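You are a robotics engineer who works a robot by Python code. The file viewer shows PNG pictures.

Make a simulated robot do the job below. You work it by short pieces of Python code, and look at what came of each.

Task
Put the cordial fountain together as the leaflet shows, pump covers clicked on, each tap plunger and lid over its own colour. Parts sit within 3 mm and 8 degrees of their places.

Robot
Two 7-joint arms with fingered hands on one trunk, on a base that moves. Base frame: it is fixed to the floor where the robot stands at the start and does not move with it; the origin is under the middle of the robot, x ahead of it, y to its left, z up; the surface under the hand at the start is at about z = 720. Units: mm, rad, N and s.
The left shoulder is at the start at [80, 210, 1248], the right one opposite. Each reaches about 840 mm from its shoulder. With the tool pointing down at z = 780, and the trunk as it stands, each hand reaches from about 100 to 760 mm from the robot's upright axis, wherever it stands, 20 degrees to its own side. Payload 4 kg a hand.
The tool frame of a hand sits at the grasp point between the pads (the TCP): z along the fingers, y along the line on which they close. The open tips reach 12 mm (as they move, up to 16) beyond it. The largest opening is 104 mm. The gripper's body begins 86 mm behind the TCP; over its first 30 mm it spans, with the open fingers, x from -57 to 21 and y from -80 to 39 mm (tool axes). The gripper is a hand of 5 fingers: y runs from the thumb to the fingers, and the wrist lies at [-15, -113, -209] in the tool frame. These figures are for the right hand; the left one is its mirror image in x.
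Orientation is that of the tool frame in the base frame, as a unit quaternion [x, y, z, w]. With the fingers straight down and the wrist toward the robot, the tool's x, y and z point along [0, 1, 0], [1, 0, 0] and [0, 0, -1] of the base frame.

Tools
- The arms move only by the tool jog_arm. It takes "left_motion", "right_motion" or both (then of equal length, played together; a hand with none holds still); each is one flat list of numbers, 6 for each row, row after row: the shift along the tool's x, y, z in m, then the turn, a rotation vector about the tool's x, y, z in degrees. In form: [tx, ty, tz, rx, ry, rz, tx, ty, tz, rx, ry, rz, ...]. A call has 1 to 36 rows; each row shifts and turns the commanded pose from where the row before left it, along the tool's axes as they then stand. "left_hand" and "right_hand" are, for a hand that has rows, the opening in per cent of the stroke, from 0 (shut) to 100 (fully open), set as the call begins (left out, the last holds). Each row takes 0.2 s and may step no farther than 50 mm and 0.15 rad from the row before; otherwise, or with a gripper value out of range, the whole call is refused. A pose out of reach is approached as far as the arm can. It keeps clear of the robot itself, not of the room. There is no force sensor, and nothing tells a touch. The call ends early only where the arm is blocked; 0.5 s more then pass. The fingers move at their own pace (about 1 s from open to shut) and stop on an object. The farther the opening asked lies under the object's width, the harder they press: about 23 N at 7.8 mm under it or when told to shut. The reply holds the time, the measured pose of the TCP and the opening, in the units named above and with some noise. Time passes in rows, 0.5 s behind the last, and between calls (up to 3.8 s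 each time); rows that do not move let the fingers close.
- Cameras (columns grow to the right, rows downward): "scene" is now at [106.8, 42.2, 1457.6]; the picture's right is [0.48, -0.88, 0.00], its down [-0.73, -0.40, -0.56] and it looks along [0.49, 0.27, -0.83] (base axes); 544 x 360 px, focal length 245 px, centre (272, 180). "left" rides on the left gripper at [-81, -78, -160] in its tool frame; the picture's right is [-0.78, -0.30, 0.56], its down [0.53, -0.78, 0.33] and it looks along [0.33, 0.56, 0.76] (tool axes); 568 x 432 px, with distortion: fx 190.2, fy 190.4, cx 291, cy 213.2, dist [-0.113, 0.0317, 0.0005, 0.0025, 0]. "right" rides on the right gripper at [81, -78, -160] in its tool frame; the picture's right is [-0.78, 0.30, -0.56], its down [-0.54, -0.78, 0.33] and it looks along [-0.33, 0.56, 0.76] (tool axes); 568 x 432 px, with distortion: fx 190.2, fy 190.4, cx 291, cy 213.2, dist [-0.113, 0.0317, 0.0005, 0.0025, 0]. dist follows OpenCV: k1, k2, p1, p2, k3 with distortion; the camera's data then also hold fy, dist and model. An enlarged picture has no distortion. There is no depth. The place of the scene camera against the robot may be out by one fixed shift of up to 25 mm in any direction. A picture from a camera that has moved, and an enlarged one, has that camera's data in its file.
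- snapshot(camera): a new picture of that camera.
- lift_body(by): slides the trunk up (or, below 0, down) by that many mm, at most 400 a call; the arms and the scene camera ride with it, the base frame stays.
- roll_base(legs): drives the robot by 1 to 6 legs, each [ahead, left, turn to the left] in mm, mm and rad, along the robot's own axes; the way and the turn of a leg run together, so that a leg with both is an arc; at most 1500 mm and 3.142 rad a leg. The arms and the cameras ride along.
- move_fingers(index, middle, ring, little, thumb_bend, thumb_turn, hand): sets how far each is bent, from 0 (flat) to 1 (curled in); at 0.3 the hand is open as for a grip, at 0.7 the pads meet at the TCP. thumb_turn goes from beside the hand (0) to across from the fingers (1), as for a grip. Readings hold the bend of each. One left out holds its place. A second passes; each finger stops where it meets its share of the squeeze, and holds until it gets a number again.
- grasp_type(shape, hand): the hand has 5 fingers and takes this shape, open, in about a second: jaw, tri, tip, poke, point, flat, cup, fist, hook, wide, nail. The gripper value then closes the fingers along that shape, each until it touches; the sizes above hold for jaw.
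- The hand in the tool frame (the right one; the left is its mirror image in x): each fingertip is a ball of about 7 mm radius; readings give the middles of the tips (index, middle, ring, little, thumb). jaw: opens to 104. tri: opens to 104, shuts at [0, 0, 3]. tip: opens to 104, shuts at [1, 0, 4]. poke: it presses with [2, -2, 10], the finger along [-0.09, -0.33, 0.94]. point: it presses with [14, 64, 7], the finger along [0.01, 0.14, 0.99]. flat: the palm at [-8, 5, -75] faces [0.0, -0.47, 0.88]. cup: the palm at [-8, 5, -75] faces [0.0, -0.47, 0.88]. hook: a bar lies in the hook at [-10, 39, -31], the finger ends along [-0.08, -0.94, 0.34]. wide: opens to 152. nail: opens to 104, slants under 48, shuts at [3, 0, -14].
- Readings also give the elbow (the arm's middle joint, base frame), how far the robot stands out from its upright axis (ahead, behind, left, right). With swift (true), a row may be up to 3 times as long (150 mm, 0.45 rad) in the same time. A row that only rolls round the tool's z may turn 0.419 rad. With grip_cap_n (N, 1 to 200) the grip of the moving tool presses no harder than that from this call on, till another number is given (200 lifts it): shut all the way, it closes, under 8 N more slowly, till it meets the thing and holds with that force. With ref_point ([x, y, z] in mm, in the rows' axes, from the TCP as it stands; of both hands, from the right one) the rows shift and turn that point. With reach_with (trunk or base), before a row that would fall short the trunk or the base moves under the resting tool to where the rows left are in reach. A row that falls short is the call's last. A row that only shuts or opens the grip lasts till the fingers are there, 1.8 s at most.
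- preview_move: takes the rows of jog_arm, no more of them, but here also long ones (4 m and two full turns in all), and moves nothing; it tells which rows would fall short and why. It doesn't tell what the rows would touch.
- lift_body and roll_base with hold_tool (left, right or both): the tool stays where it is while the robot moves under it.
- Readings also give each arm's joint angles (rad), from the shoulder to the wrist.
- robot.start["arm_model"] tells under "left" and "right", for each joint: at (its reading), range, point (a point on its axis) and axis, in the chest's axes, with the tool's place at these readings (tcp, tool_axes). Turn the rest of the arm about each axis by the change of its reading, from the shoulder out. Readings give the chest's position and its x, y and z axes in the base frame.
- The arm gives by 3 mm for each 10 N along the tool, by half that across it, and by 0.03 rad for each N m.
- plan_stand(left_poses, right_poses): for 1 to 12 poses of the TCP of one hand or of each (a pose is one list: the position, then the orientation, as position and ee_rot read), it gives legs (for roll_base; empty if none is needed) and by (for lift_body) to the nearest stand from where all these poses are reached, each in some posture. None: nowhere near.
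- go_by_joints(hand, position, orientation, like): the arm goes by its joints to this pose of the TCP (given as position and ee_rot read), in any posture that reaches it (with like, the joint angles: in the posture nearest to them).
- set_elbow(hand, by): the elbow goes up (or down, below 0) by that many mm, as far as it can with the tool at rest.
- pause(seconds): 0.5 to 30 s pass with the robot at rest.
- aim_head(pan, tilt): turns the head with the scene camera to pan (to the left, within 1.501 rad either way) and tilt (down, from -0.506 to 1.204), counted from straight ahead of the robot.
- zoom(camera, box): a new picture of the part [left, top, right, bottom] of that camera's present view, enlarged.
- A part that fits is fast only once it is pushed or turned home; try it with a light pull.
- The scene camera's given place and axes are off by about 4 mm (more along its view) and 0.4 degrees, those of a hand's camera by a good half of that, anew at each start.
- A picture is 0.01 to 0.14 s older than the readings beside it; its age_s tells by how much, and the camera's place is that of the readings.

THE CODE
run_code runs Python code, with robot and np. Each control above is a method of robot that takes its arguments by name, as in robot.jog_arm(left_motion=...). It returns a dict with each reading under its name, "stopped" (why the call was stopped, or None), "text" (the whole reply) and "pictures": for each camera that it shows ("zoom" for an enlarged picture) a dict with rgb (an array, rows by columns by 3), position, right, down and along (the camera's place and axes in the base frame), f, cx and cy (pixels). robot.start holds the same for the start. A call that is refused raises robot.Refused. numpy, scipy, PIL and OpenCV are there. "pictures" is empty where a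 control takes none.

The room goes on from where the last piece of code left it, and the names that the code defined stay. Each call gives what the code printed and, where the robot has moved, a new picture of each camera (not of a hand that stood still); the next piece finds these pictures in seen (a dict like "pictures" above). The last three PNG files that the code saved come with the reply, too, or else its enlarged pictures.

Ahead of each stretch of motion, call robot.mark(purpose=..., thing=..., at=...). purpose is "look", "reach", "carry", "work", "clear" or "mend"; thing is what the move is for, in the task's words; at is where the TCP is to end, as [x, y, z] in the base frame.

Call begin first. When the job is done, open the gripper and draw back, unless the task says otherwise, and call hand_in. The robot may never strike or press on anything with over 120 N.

Request:
begin()

```text
The code runs in /workdir/runs/start0.
time: 0.0
left_position: [303.4, 365.6, 1144.9]
left_ee_rot: [0.708, 0.707, -0.001, 0.0]
left_opening: 103.8
left_shape: jaw
left_bend: [0.3, 0.3, 0.3, 0.3, 0.3, 0.97]
left_fingertips: [[-6.6, 58.2, 3.5], [11.8, 59.4, 3.3], [28.4, 59.9, -0.1], [43.3, 57.1, -18.4], [-0.7, -58.5, 1.4]]
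left_joint angles: [-1.456, -1.157, 2.466, 2.231, 1.499, -1.908, 0.274]
left_elbow: [36.1, 475.0, 1113.1]
right_position: [565.3, 7.8, 1111.4]
right_ee_rot: [0.707, 0.707, 0.0, -0.001]
right_opening: 103.3
right_shape: jaw
right_bend: [0.3, 0.3, 0.3, 0.3, 0.3, 0.97]
right_fingertips: [[6.1, 57.8, 4.1], [-11.2, 59.1, 4.3], [-28.1, 59.5, -0.1], [-42.3, 57.4, -18.8], [-0.1, -59.0, 1.3]]
right_joint angles: [-0.089, 1.147, -0.646, 1.428, 0.262, -1.862, 0.723]
right_elbow: [345.8, -197.0, 1108.9]
trunk travel left (down, up): [-623.0, 217.0]
robot x, y, heading: [-1.3, -2.0, -0.003]
stands out: [641.0, 270.0, 540.0, 279.0]
chest position: [0.5, 0.7, 1251.1]
chest axes: [[1.0, 0.0, -0.001], [0.0, 1.0, -0.0006], [0.001, 0.0006, 1.0]]
head pan, tilt: [0.501, 0.976]
at 0 s; pictures: scene, right, left
```

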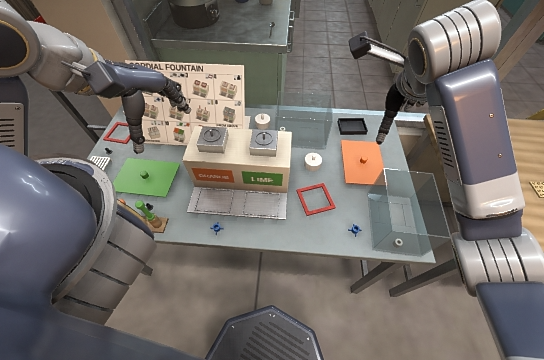

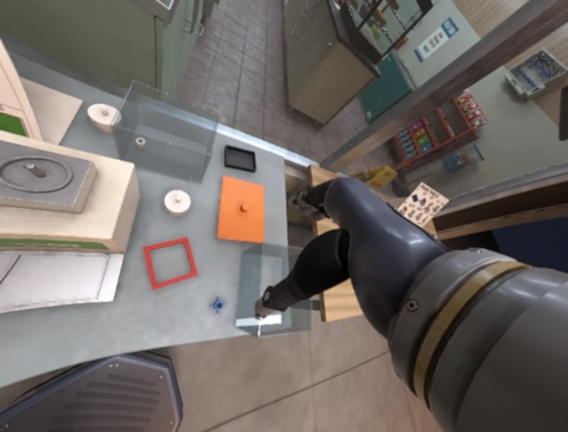

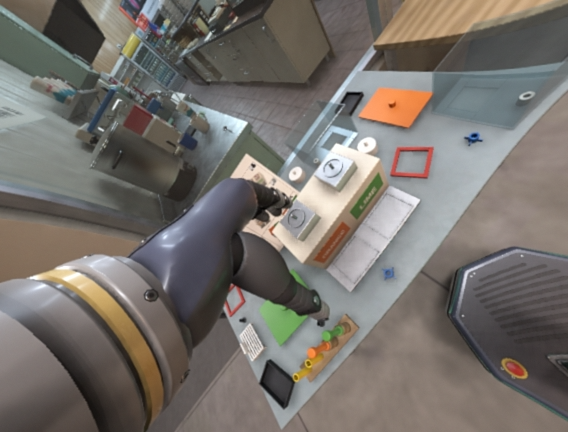

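```python
from PIL import Image
import cv2, json
def save(p,name):
    Image.fromarray(p['rgb'] if isinstance(p,dict) else p).save(name)
print(robot.start.keys())
for k,v in robot.start['pictures'].items():
    print(k,{a:b for a,b in v.items() if a!='rgb'})
print(robot.start['arm_model'])
r=robot.zoom(camera='scene',box=[120,55,260,150])
print(r['text']); print({a:b for a,b in r['pictures']['zoom'].items() if a!='rgb'}, r['pictures']['zoom']['rgb'].shape)
r=robot.zoom(camera='scene',box=[170,100,330,220])
r=robot.zoom(camera='scene',box=[80,110,200,240])
```

```text
dict_keys(['stopped', 'text', 'time', 'left_position', 'left_ee_rot', 'left_opening', 'left_shape', 'left_bend', 'left_fingertips', 'left_joint angles', 'left_elbow', 'right_position', 'right_ee_rot', 'right_opening', 'right_shape', 'right_bend', 'right_fingertips', 'right_joint angles', 'right_elbow', 'trunk travel left (down, up)', 'robot x, y, heading', 'stands out', 'chest position', 'chest axes', 'head pan, tilt', 'pictures', 'arm_model'])
scene {'position': array([ 106.8,   42.2, 1457.6]), 'right': array([ 4.806e-01, -8.769e-01,  1.000e-04]), 'down': array([-0.7269, -0.3984, -0.5594]), 'along': array([ 0.4906,  0.2688, -0.8289]), 'f': 245.2, 'cx': 272.0, 'cy': 180.0, 'age_s': 0.039}
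right {'position': array([ 486.4,   88.5, 1269.6]), 'right': array([ 0.296 , -0.7757,  0.5573]), 'down': array([-0.7773, -0.5347, -0.3314]), 'along': array([ 0.555 , -0.3352, -0.7613]), 'f': 190.2, 'cx': 291.0, 'cy': 213.2, 'fy': 190.4, 'dist': array([-0.113 ,  0.0317,  0.0005,  0.0025,  0.    ]), 'model': 'radial', 'age_s': 0.02}
left {'position': array([ 224.6,  284.2, 1304.9]), 'right': array([-0.2977, -0.7767, -0.5551]), 'down': array([-0.7773,  0.5348, -0.3315]), 'along': array([ 0.5544,  0.3327, -0.7629]), 'f': 190.2, 'cx': 291.0, 'cy': 213.2, 'fy': 190.4, 'dist': array([-0.113 ,  0.0317,  0.0005,  0.0025,  0.    ]), 'model': 'radial', 'age_s': 0.034}
{'left': {'at': [-1.45526, -1.15803, 2.46632, 2.23001, 1.49871, -1.90817, 0.27437], 'range': [[-1.8675, 1.8675], [-1.15192, 2.16421], [-2.56563, 2.56563], [0.03491, 2.56563], [-2.86234, 2.86234], [-2.00713, 2.00713], [-3.00197, 3.00197]], 'point': [[78.6, 209.1, 68.7], [78.7, 209.2, -1.3], [69.2, 291.1, -37.4], [35.5, 474.6, -135.9], [80.5, 431.0, -60.4], [187.8, 379.0, 105.1], [229.9, 379.0, 49.2]], 'axis': [[-0.001, -0.0006, 1.0], [-0.9933, -0.1152, -0.0011], [0.1051, -0.9102, 0.4007], [0.8049, -0.1588, -0.5718], [-0.5261, 0.2551, -0.8113], [-0.2159, -0.9628, -0.1627], [-0.602, 0.0001, 0.7985]], 'slides': [False, False, False, False, False, False, False], 'tcp': [301.3, 364.0, -104.1], 'tool_axes': [[-0.0005, 1.0, -0.0005], [1.0, 0.0005, 0.0003], [0.0003, -0.0005, -1.0]]}, 'right': {'at': [-0.08884, 1.14686, -0.64647, 1.42716, 0.26128, -1.86157, 0.72326], 'range': [[-1.8675, 1.8675], [-1.15192, 2.16421], [-2.56563, 2.56563], [0.03491, 2.56563], [-2.86234, 2.86234], [-2.00713, 2.00713], [-3.00197, 3.00197]], 'point': [[78.6, -210.9, 68.4], [78.7, -210.8, -1.6], [160.4, -203.5, -38.5], [345.7, -199.0, -139.3], [366.9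, -138.0, -65.5], [448.6, -8.7, 69.5], [490.7, -8.6, 13.6]], 'axis': [[0.001, 0.0006, -1.0], [0.0887, -0.9961, -0.0006], [0.9083, 0.0811, -0.4104], [0.3171, -0.7734, 0.5489], [0.4001, 0.6339, 0.6619], [0.5285, -0.7496, 0.3984], [0.6026, 0.0006, -0.798]], 'slides': [False, False, False, False, False, False, False], 'tcp': [562.2, 6.5, -139.6], 'tool_axes': [[-0.0003, 1.0, 0.0005], [1.0, 0.0003, 0.001], [0.001, 0.0005, -1.0]]}}
3.79 times; it has an f, cx and cy of its own
{'position': array([ 106.8,   42.2, 1457.6]), 'right': array([ 4.806e-01, -8.769e-01,  1.000e-04]), 'down': array([-0.7269, -0.3984, -0.5594]), 'along': array([ 0.4906,  0.2688, -0.8289]), 'f': 929.1, 'cx': 582.7, 'cy': 473.7, 'age_s': 0.039} (360, 544, 3)
at 0 s; pictures: 002_zoom.png, 003_zoom.png, 004_zoom.png
```

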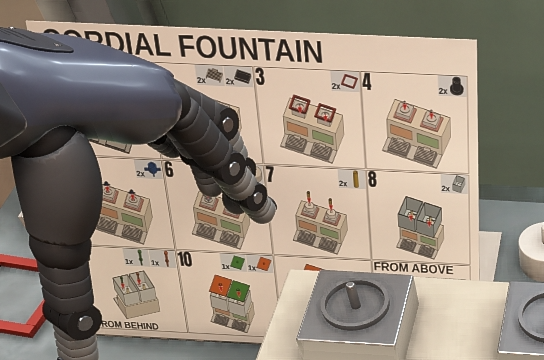

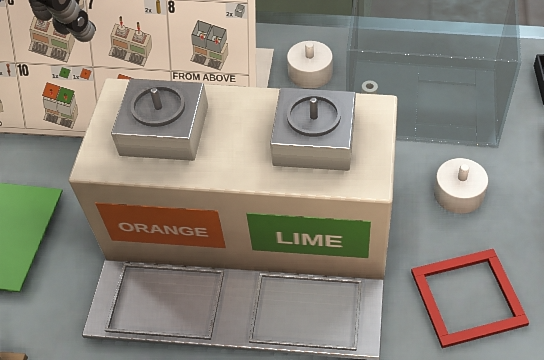

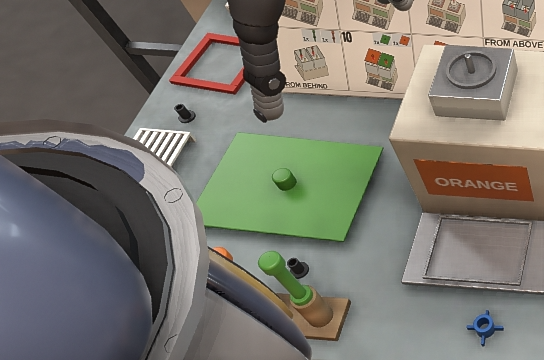

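```python
def Z(cam,box,name=None,up=2):
    r=robot.zoom(camera=cam,box=list(box))
    p=r['pictures']['zoom']
    if name:
        im=Image.fromarray(p['rgb']); 
        im=im.resize((im.width*up,im.height*up),Image.LANCZOS); im.save(name)
    return p
Z('scene',[180,68,250,114],'a.png')
Z('scene',[180,88,250,134],'b.png')
Z('scene',[130,100,220,150],'c.png')
```

```text
at 0 s; pictures: a.png, b.png, c.png
```

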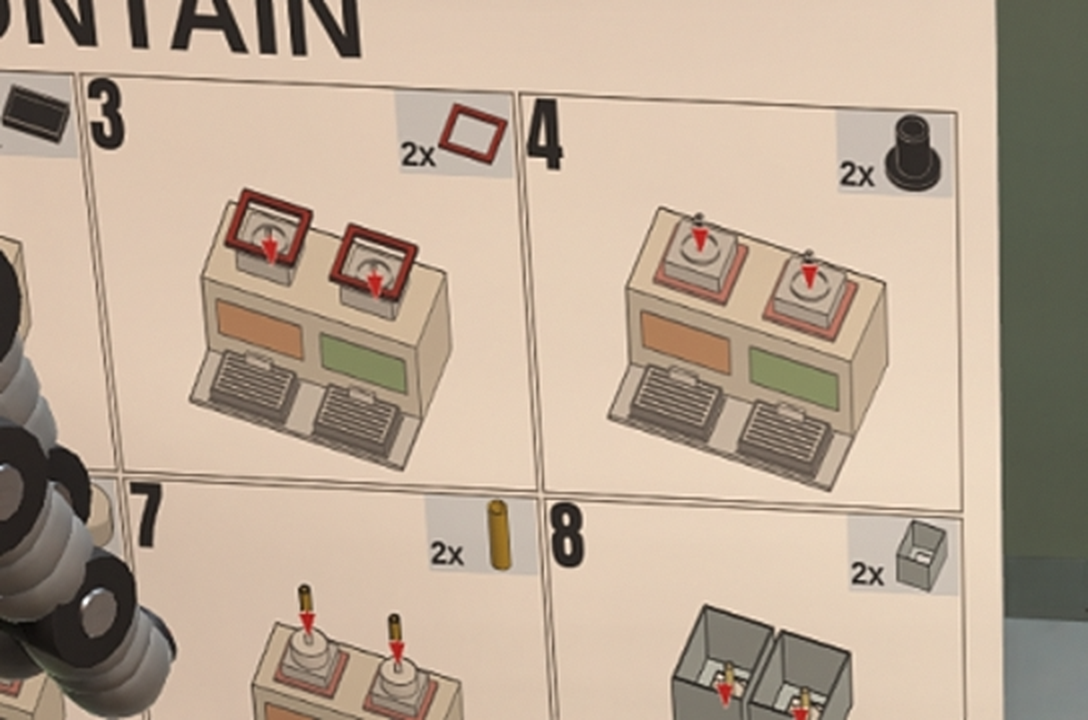

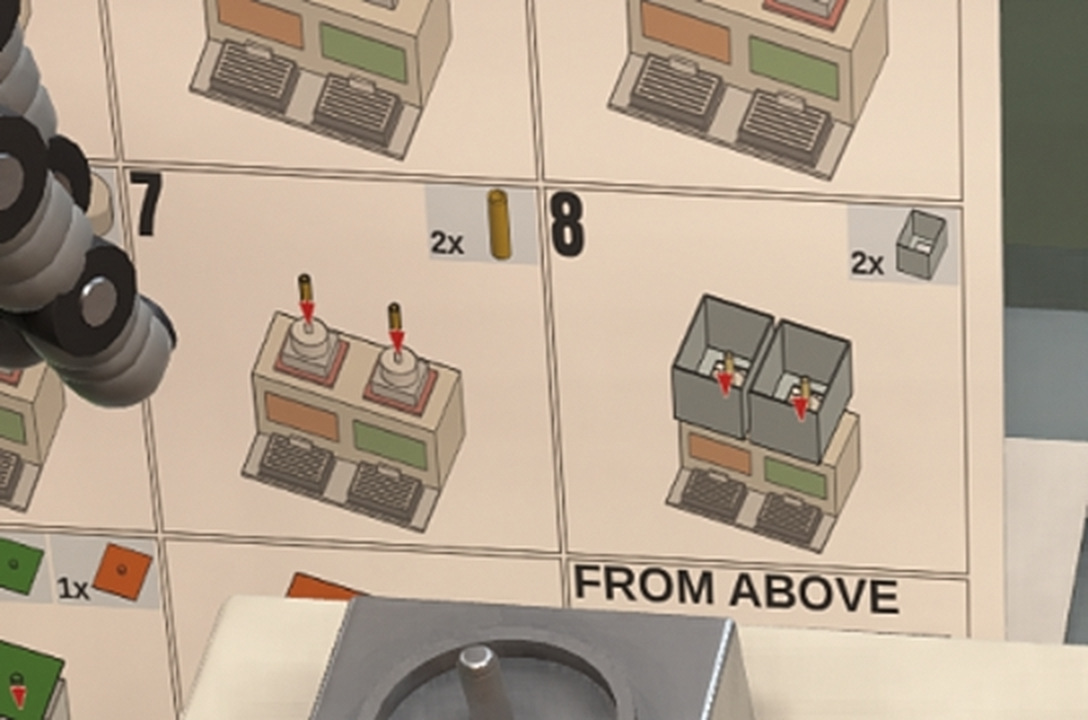

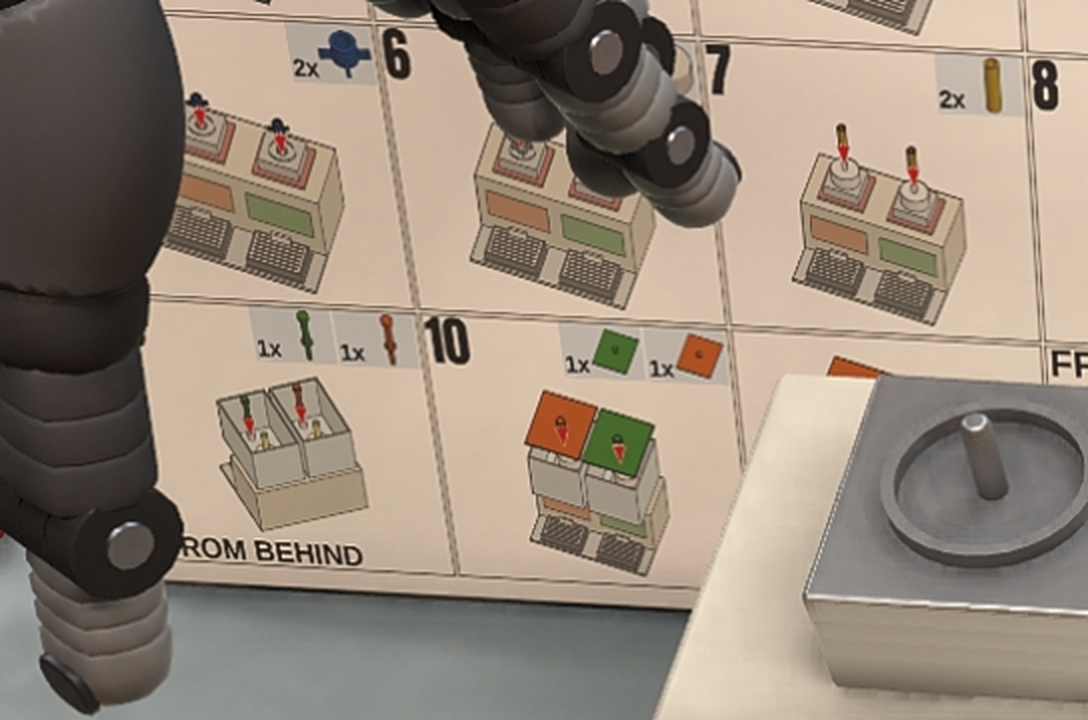

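```python
Z('scene',[260,90,400,190],'a.png')
Z('scene',[330,160,470,270],'b.png')
Z('left',[215,270,375,420],'c.png')
```

```text
at 0 s; pictures: a.png, b.png, c.png
```

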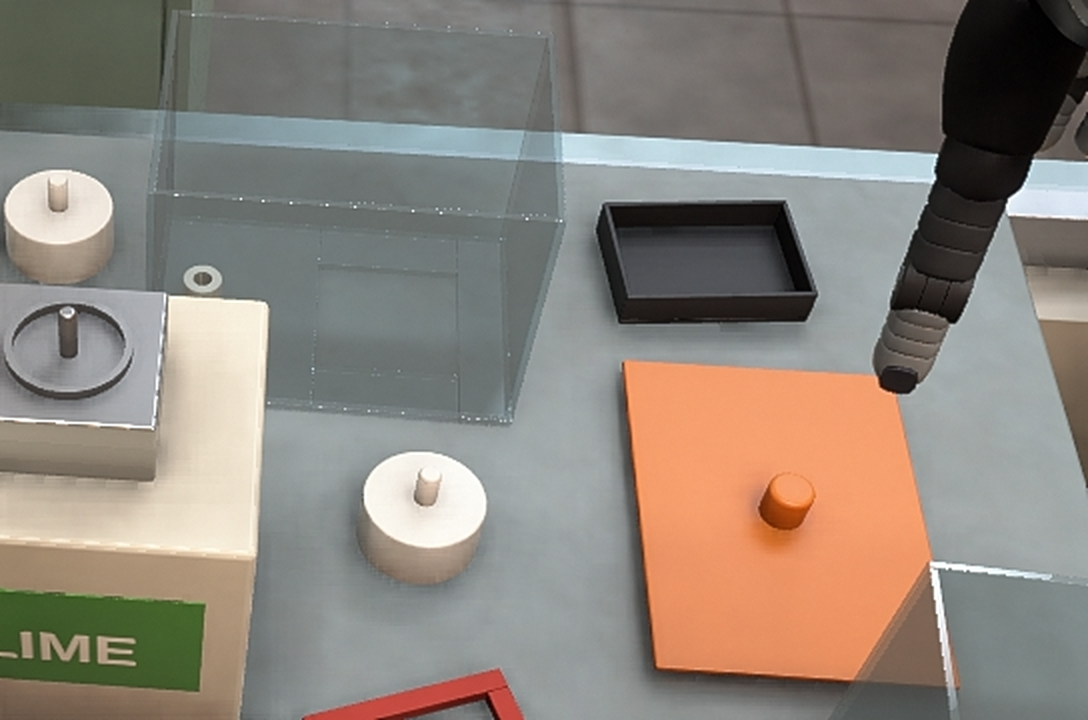

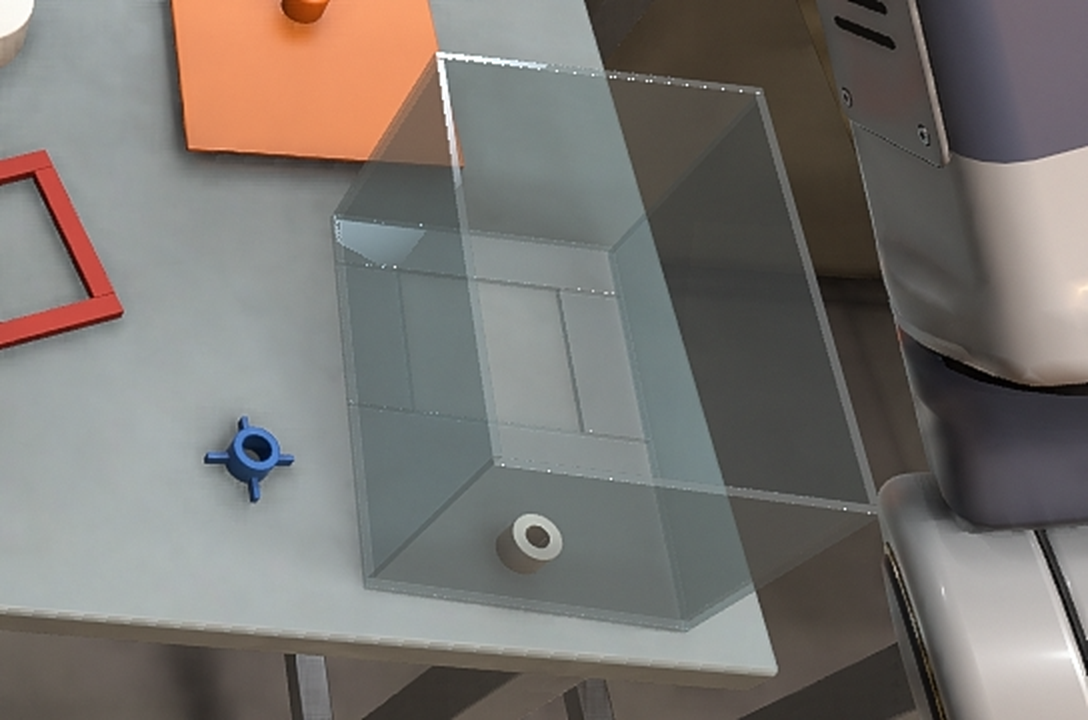

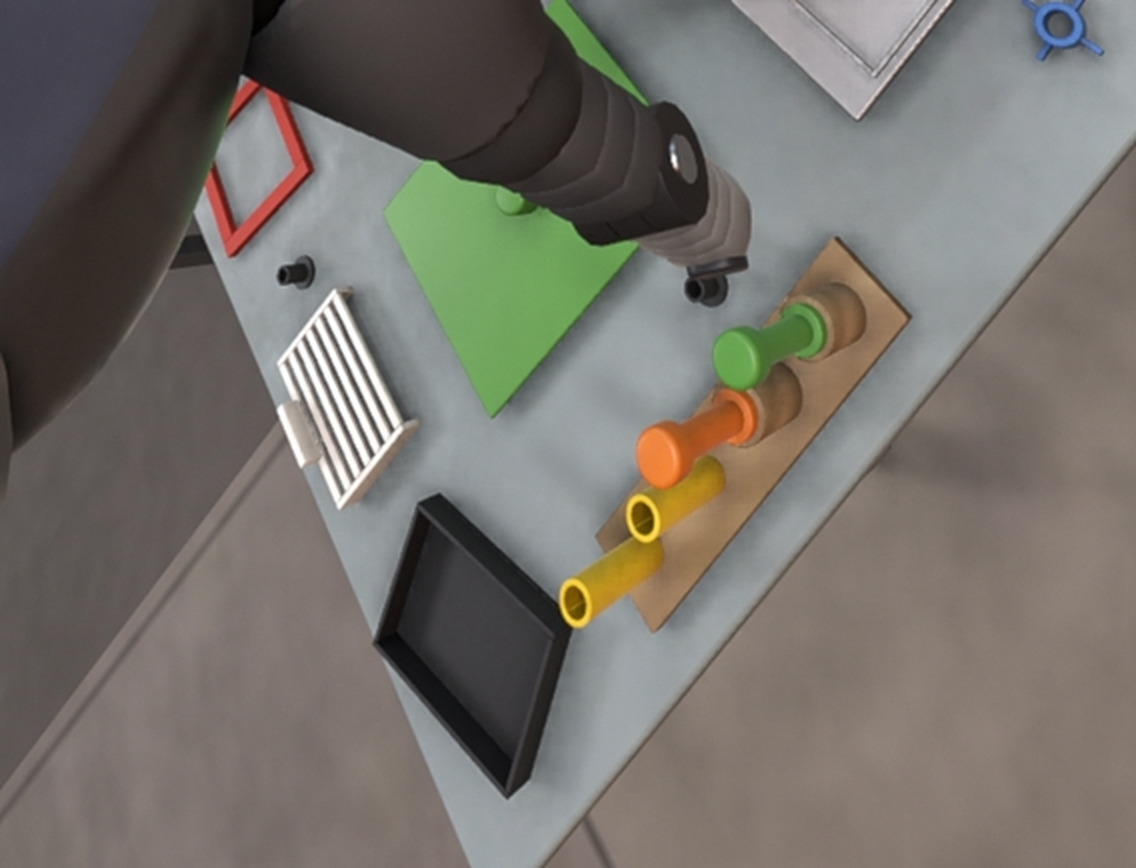

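```python
Z('left',[215,135,335,235],'a.png')
Z('left',[340,60,560,200],'b.png')
Z('right',[80,70,290,230],'c.png')
```

```text
at 0 s; pictures: a.png, b.png, c.png
```

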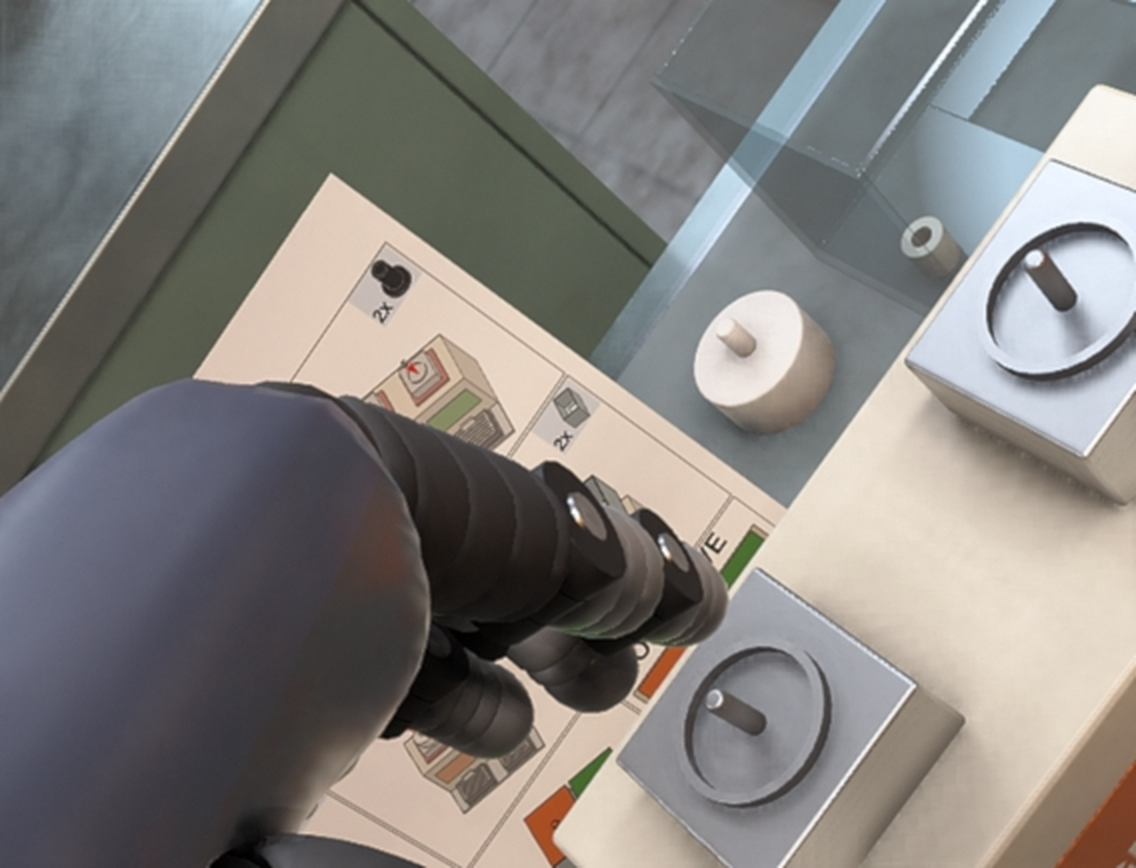

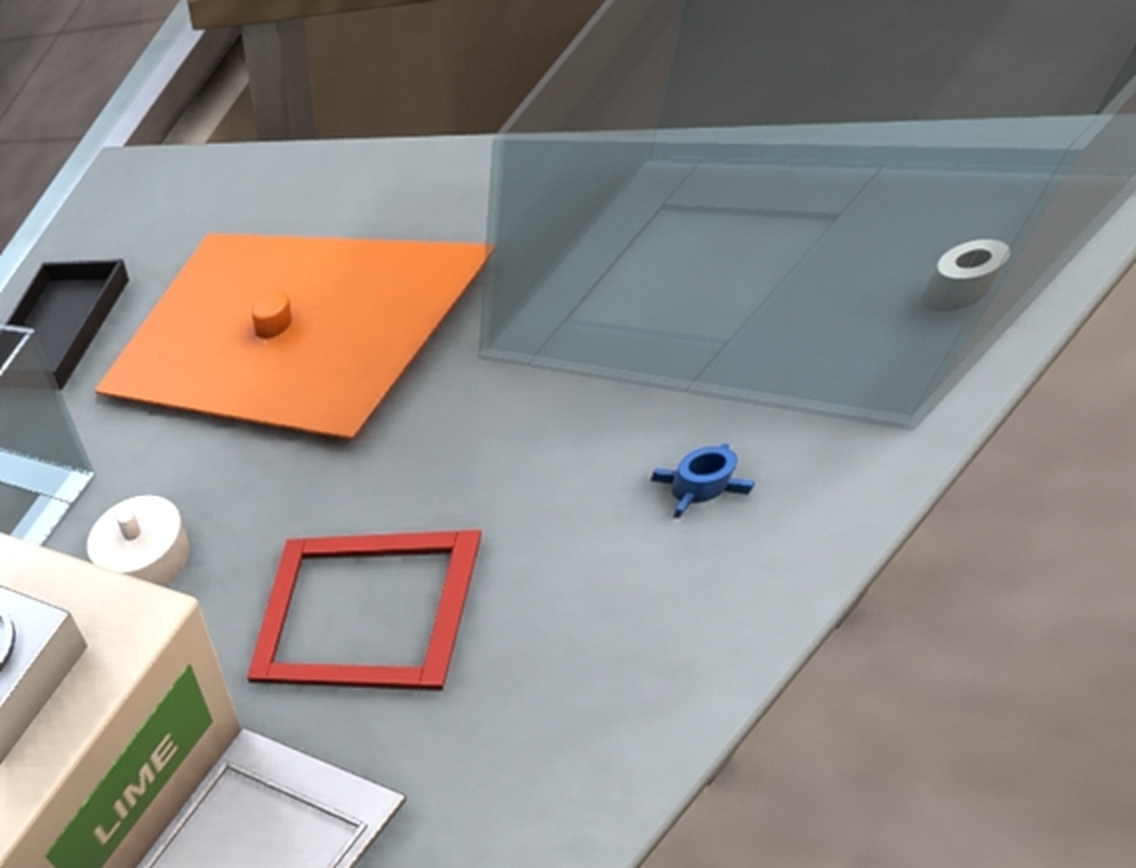

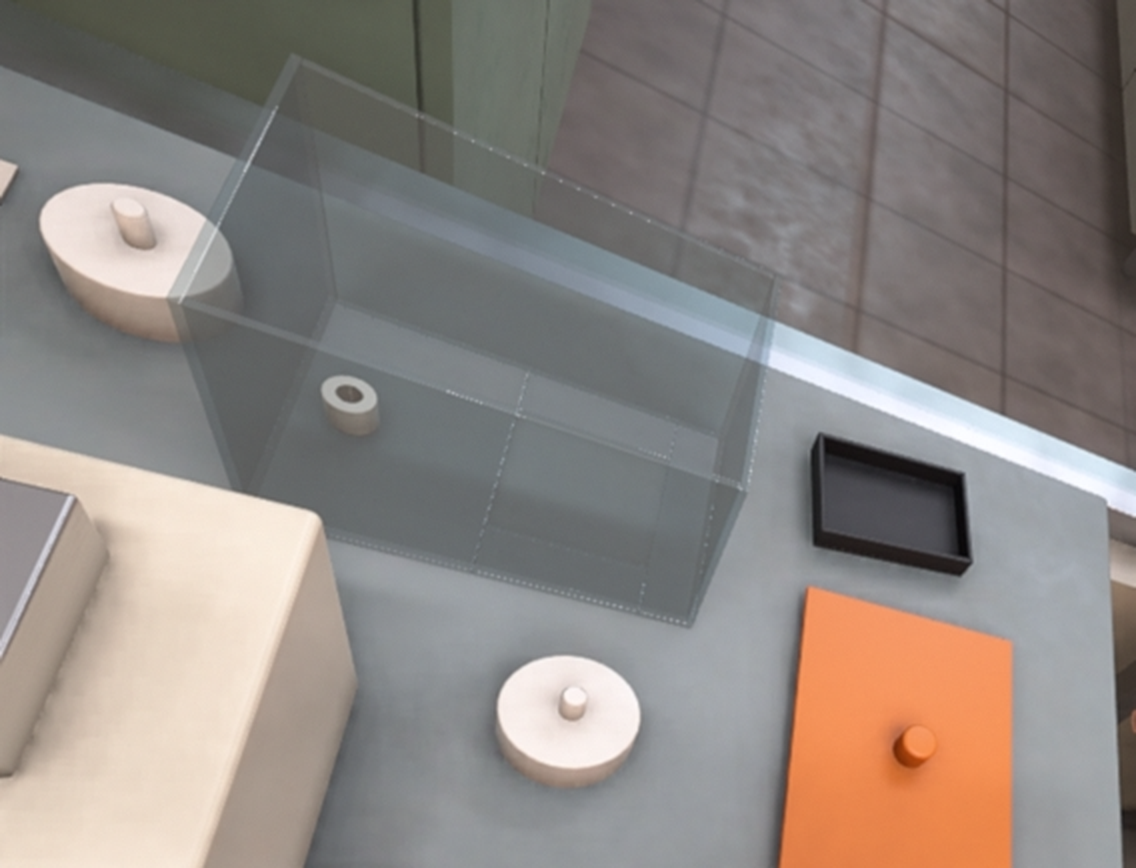

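```python
from scipy.spatial.transform import Rotation as Rot
def camR(p): 
    M=np.array([p['right'],p['down'],p['along']],float)
    U,_,Vt=np.linalg.svd(M); return U@Vt
def proj(p,X):
    X=np.atleast_2d(np.array(X,float)); c=(X-np.array(p['position']))@camR(p).T
    x=c[:,0]/c[:,2]; y=c[:,1]/c[:,2]
    if p.get('dist') is not None:
        k1,k2,p1,p2,k3=p['dist']; r2=x*x+y*y; d=1+k1*r2+k2*r2**2+k3*r2**3
        x,y=x*d+2*p1*x*y+p2*(r2+2*x*x), y*d+p1*(r2+2*y*y)+2*p2*x*y
    uv=np.stack([p['f']*x+p['cx'],p.get('fy',p['f'])*y+p['cy']],1)
    uv[c[:,2]<=1]=-1e4
    return uv
def ray(p,u,v):
    if p.get('dist') is not None:
        K=np.array([[p['f'],0,p['cx']],[0,p['fy'],p['cy']],[0,0,1]])
        x,y=cv2.undistortPointsIter(np.array([[[u,v]]],float),K,np.array(p['dist'],float),None,None,(3,100,1e-9))[0,0]
    else: x,y=(u-p['cx'])/p['f'],(v-p['cy'])/p.get('fy',p['f'])
    d=camR(p).T@np.array([x,y,1]); return np.array(p['position'],float),d/np.linalg.norm(d)
def hit(p,u,v,z):
    o,d=ray(p,u,v); return o+d*(z-o[2])/d[2]
def tri(*rays):
    A=np.zeros((3,3));b=np.zeros(3)
    for o,d in rays:
        M=np.eye(3)-np.outer(d,d);A+=M;b+=M@o
    X=np.linalg.solve(A,b)
    return X,[round(float(np.linalg.norm(np.cross(X-o,d))),1) for o,d in rays]
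np.set_printoptions(precision=1,suppress=True,linewidth=160)
S0=robot.start['pictures']
sc=S0['scene']
for n,uv in dict(fr=(439,263),fl=(155,243),br=(402,110),bl=(116,105),tray_fl=(187,210),tray_fr=(286,218)).items():
    print(n,hit(sc,*uv,720))
```

```text
fr [ 521.1 -293.4  720. ]
fl [163.3 485.7 720. ]
br [1157.2  -48.6  720. ]
bl [ 563.3 1105.8  720. ]
tray_fl [300.  472.9 720. ]
tray_fr [433.4 168.7 720. ]
at 0 s; pictures: none, as the robot has not moved
```

```python
TH=0.431
def T2B(u,v,z=0):
    c,s=np.cos(TH),np.sin(TH); return np.array([c*u-s*v,s*u+c*v,z])
def B2T(X):
    c,s=np.cos(TH),np.sin(TH); return np.array([c*X[0]+s*X[1],-s*X[0]+c*X[1],X[2]])
def ortho(p,z,ur,vr,res=1.0,grid=100,name=None):
    us=np.arange(ur[1],ur[0],-res); vs=np.arange(vr[1],vr[0],-res)
    V,U=np.meshgrid(vs,us); c,s=np.cos(TH),np.sin(TH)
    X=np.stack([c*U-s*V,s*U+c*V,np.full_like(U,z)],-1).reshape(-1,3)
    uv=proj(p,X).reshape(U.shape+(2,)).astype(np.float32)
    im=cv2.remap(np.ascontiguousarray(p['rgb']),uv[...,0]-0.5,uv[...,1]-0.5,cv2.INTER_CUBIC)
    if grid:
        ov=im.copy()
        for u in np.arange(np.ceil(ur[0]/grid)*grid,ur[1],grid):
            y=int(round((ur[1]-u)/res)); cv2.line(ov,(0,y),(im.shape[1],y),(0,255,255),1)
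        for v in np.arange(np.ceil(vr[0]/grid)*grid,vr[1],grid):
            x=int(round((vr[1]-v)/res)); cv2.line(ov,(x,0),(x,im.shape[0]),(0,255,255),1)
        im=cv2.addWeighted(im,0.72,ov,0.28,0)
        for u in np.arange(np.ceil(ur[0]/grid)*grid,ur[1],grid):
            y=int(round((ur[1]-u)/res)); cv2.putText(im,'%d'%u,(2,y-2),0,0.4,(255,255,0),1)
        for v in np.arange(np.ceil(vr[0]/grid)*grid,vr[1],grid):
            x=int(round((vr[1]-v)/res)); cv2.putText(im,'%d'%v,(x+2,12),0,0.4,(255,255,0),1)
    if name: save(im,name)
    return im
for k,n in zip(['scene','left','right'],'abc'):
    ortho(S0[k],720,(250,1150),(-650,900),1.2,100,n+'.png')
```

```text
at 0 s; pictures: a.png, b.png, c.png
```

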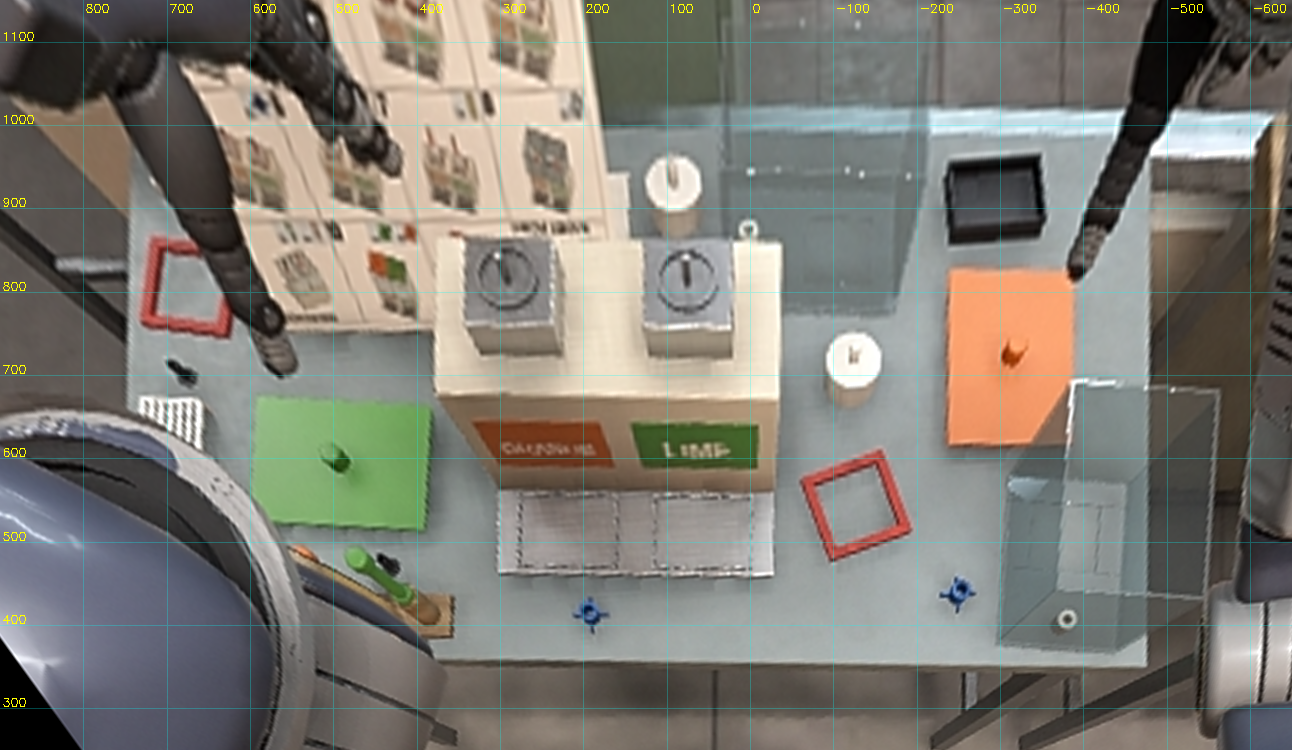

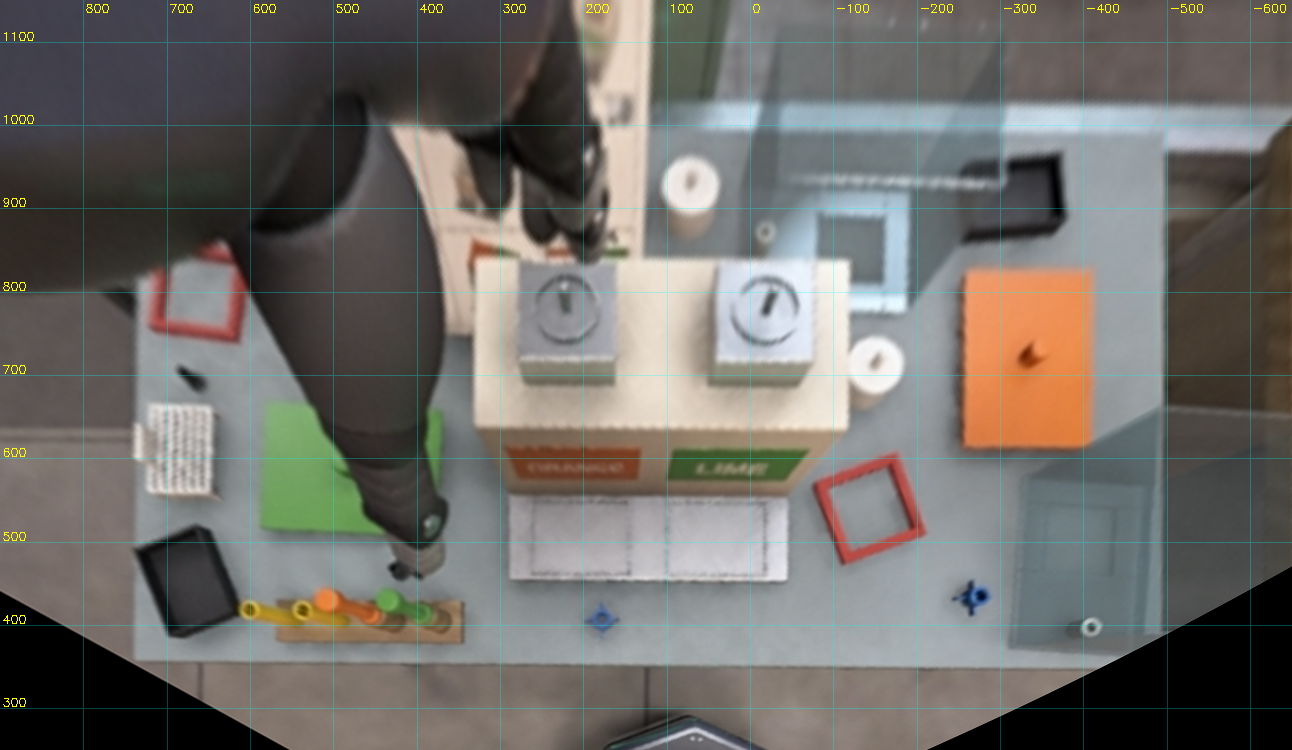

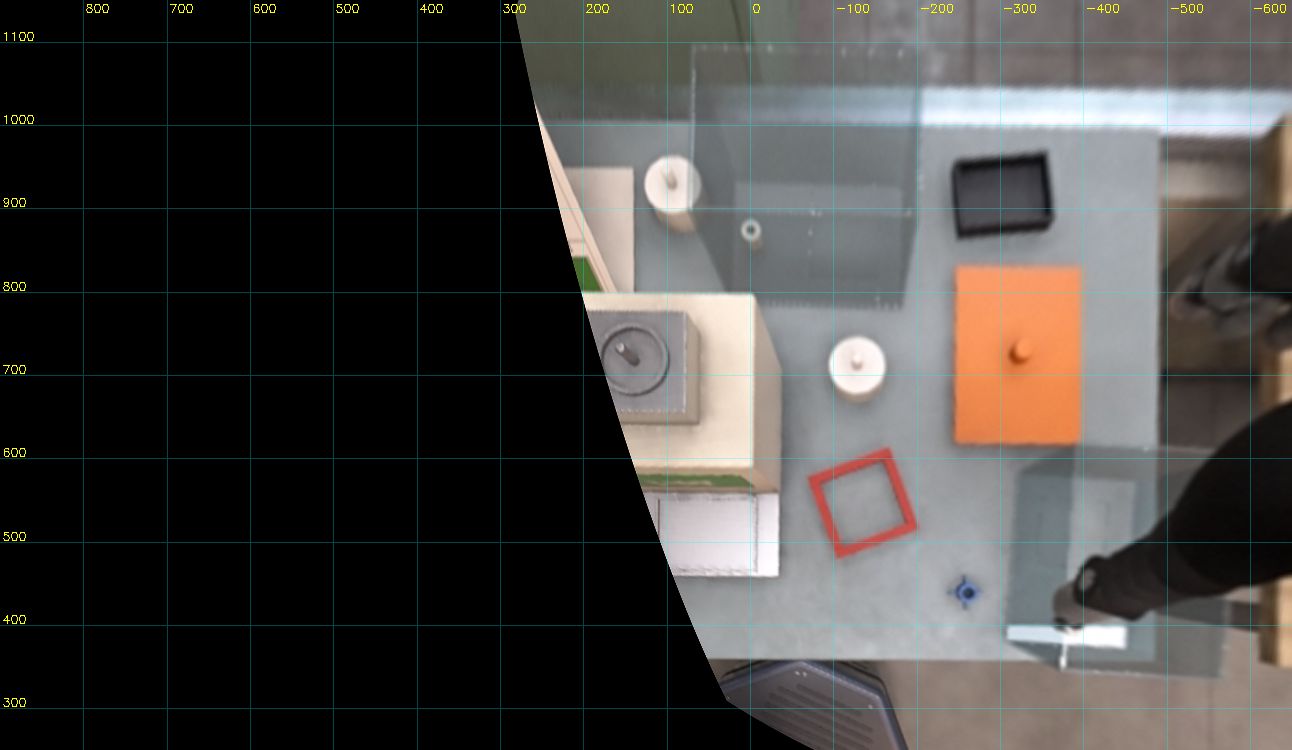

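```python
Z('scene',[100,180,544,360],'a.png')
Z('left',[300,150,568,432],'b.png')
Z('right',[0,230,360,432],'c.png')
```

```text
at 0 s; pictures: a.png, b.png, c.png
```

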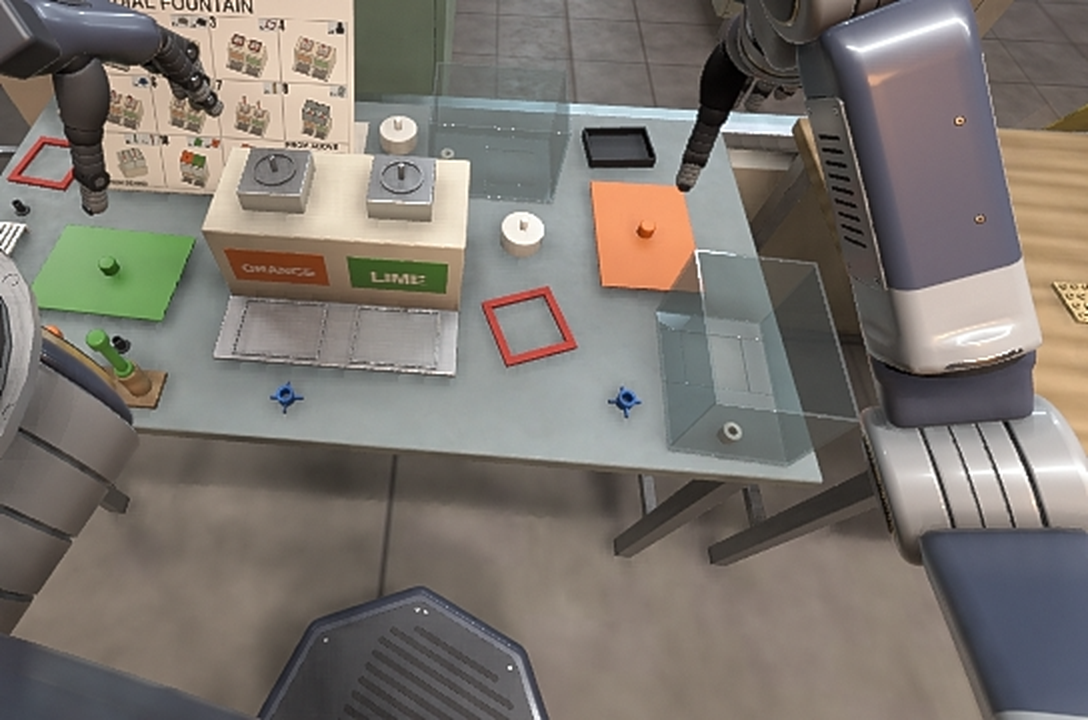

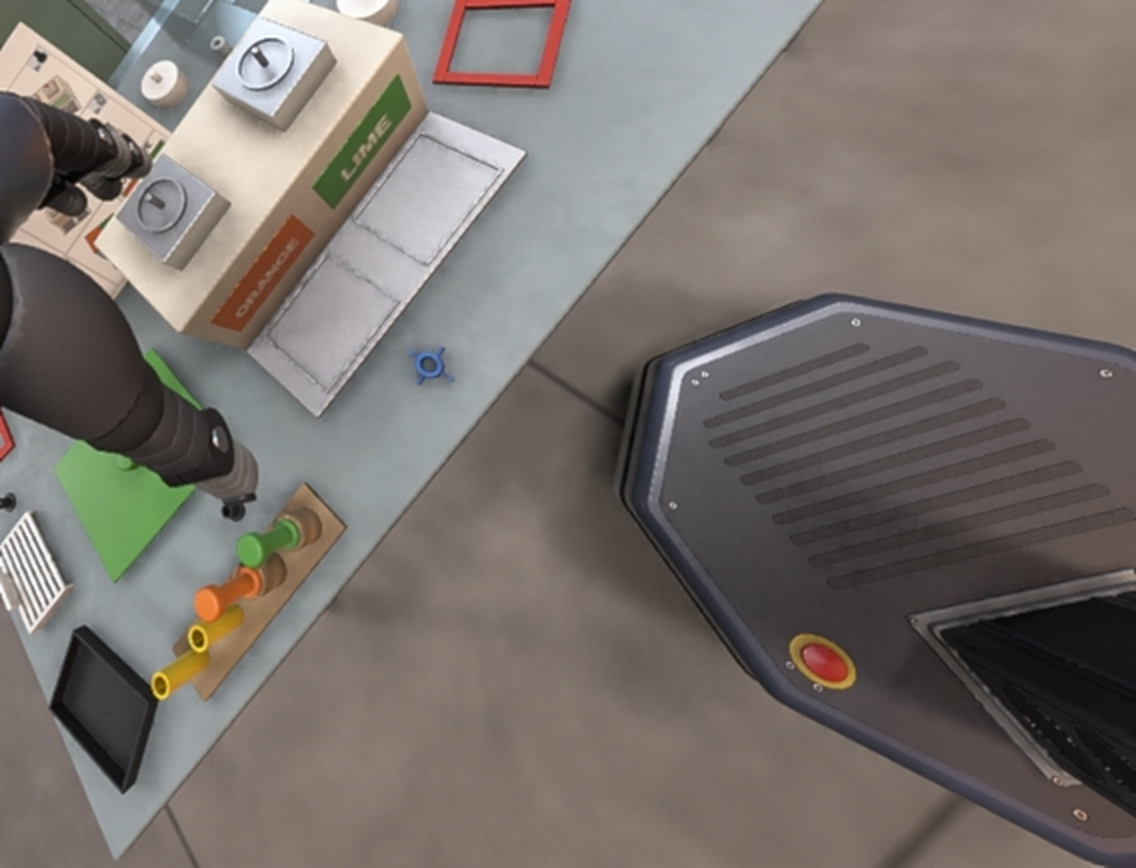

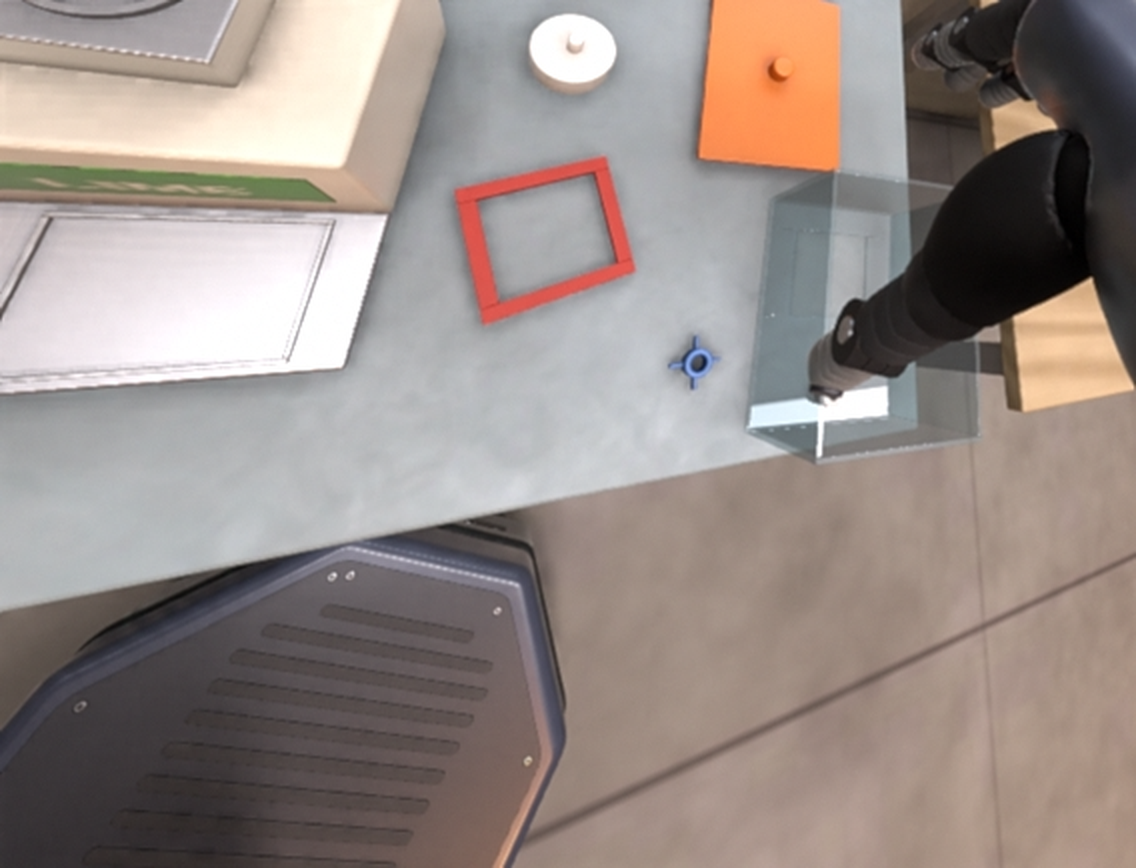

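```python
np.set_printoptions(precision=3,suppress=True,linewidth=160)
for i in range(4):
    r=robot.snapshot(camera='left')
    if i==0: print(r.keys(), r['text'])
    p=r['pictures']['left']; print(p['position'],p['right'],p['along'])
r=robot.preview_move(left_motion=[0,0,0.01,0,0,0]); print(r)
r=robot.plan_stand(left_poses=[list(T2B(450,675,740))+[0.7071,0.7071,0,0]]); print(r)
print([m for m in dir(robot) if not m.startswith('_')])
```

```text
dict_keys(['stopped', 'text', 'taken', 'pictures']) taken
[ 224.6  284.2 1304.9] [-0.298 -0.777 -0.555] [ 0.554  0.333 -0.763]
[ 224.6  284.2 1304.9] [-0.298 -0.777 -0.555] [ 0.554  0.333 -0.763]
[ 224.6  284.2 1304.9] [-0.298 -0.777 -0.555] [ 0.554  0.333 -0.763]
[ 224.6  284.2 1304.9] [-0.298 -0.777 -0.555] [ 0.554  0.333 -0.763]
{'stopped': None, 'text': 'every row is in reach\nleft fingertips at the last pose, as now bent (base frame): [[361.0, 359.0, 1133.0], [362.0, 376.0, 1132.0], [363.0, 393.0, 1136.0], [360.0, 408.0, 1155.0], [244.0, 365.0, 1134.0]]', 'every row is in reach': '', 'left fingertips at the last pose, as now bent (base frame)': [[361.0, 359.0, 1133.0], [362.0, 376.0, 1132.0], [363.0, 393.0, 1136.0], [360.0, 408.0, 1155.0], [244.0, 365.0, 1134.0]], 'pictures': {}}
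{'stopped': None, 'text': 'legs: [[0.0, 150.0, 0.0]]\nby: -200.0', 'legs': [[0.0, 150.0, 0.0]], 'by': -200.0, 'pictures': {}}
['Refused', 'start']
at 0 s; pictures: scene
```

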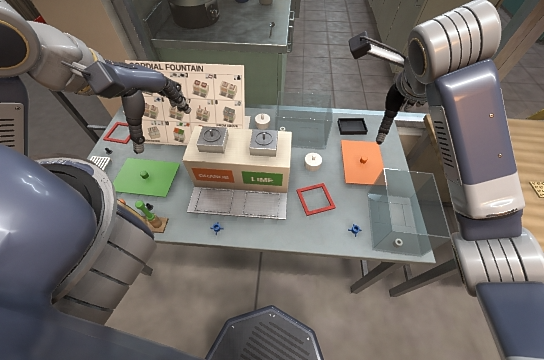

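```python
AM=robot.start['arm_model']
from scipy.optimize import least_squares
def fk(h,q,full=False):
    m=AM[h]; R=np.eye(3); t=np.zeros(3); pts=[]
    for i in range(7):
        a=np.array(m['axis'][i]);a=a/np.linalg.norm(a);p=np.array(m['point'][i])
        pts.append(R@p+t)
        Ri=Rot.from_rotvec(a*(q[i]-m['at'][i])).as_matrix()
        t=R@(p-Ri@p)+t; R=R@Ri
    P=R@np.array(m['tcp'])+t; Rt=R@np.array(m['tool_axes']).T
    return (P,Rt,np.array(pts)) if full else (P,Rt)
def Rz(a): return Rot.from_rotvec([0,0,a]).as_matrix()
R0=np.array([[0,1,0],[1,0,0],[0,0,-1.]]).T
def down(yaw_deg,pitch=0,roll=0):
    # table-frame tool orientation; yaw about z (left +), pitch about tool x, roll about tool y
    return Rz(np.radians(yaw_deg))@R0@Rot.from_euler('XY',[pitch,roll],degrees=True).as_matrix()
def ik(h,P,R,q0=None,n=1,w=0.5):
    m=AM[h]; lo,hi=np.array(m['range']).T; best=None
    rng=np.random.default_rng(0)
    for k in range(n):
        s=np.array(q0 if q0 is not None else m['at']) if k==0 else rng.uniform(lo,hi)
        s=np.clip(s,lo+0.021,hi-0.021)
        def f(q):
            p,r=fk(h,q); return np.r_[p-P,200*Rot.from_matrix(R.T@r).as_rotvec(),w*(q-s)]
        o=least_squares(f,s,bounds=(lo+0.02,hi-0.02),max_nfev=60)
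        e=np.linalg.norm(o.fun[:6])
        if best is None or e<best[0]-0.3: best=(e,o.x)
        if best[0]<1: break
    return best
for h in ['left','right']:
    P,R,pts=fk(h,robot.start[h+'_joint angles'],True); print(P+robot.start['chest position']); print(pts)
    q=np.zeros(7); P,R,pts=fk(h,q,True); print('zero',P,R,pts)
```

```text
[ 301.859  364.166 1146.762]
[[  78.6    209.1     68.7  ]
 [  78.7    209.2     -1.3  ]
 [  69.265  291.07   -37.485]
 [  35.707  474.495 -136.173]
 [  80.646  430.85   -60.662]
 [ 187.874  378.739  104.85 ]
 [ 229.978  378.643   48.953]]
zero [  44.222  194.682 -836.772] [[ 0.     0.799 -0.601]
 [ 1.     0.     0.   ]
 [ 0.001 -0.601 -0.799]] [[  78.6    209.1     68.7  ]
 [  78.616  209.178   -1.3  ]
 [  78.743  209.195  -91.306]
 [  58.958  209.271 -301.351]
 [  79.087  209.36  -397.377]
 [  79.317  209.51  -601.356]
 [  79.348  209.547 -671.336]]
[ 562.456    7.383 1111.75 ]
[[  78.6   -210.9     68.4  ]
 [  78.7   -210.8     -1.6  ]
 [ 160.404 -203.486  -38.489]
 [ 345.714 -198.948 -139.268]
 [ 366.833 -137.991  -65.409]
 [ 448.376   -8.752   69.744]
 [ 490.474   -8.578   13.843]]
zero [  44.191 -195.161 -836.944] [[ 0.     0.799 -0.601]
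 [ 1.     0.     0.001]
 [ 0.001 -0.601 -0.799]] [[  78.6   -210.9     68.4  ]
 [  78.705 -210.803   -1.6  ]
 [  78.808 -210.738  -91.543]
 [  59.011 -210.543 -301.603]
 [  79.139 -210.529 -397.581]
 [  79.262 -210.416 -601.586]
 [  79.299 -210.269 -671.566]]
at 0 s; pictures: none, as the robot has not moved
```

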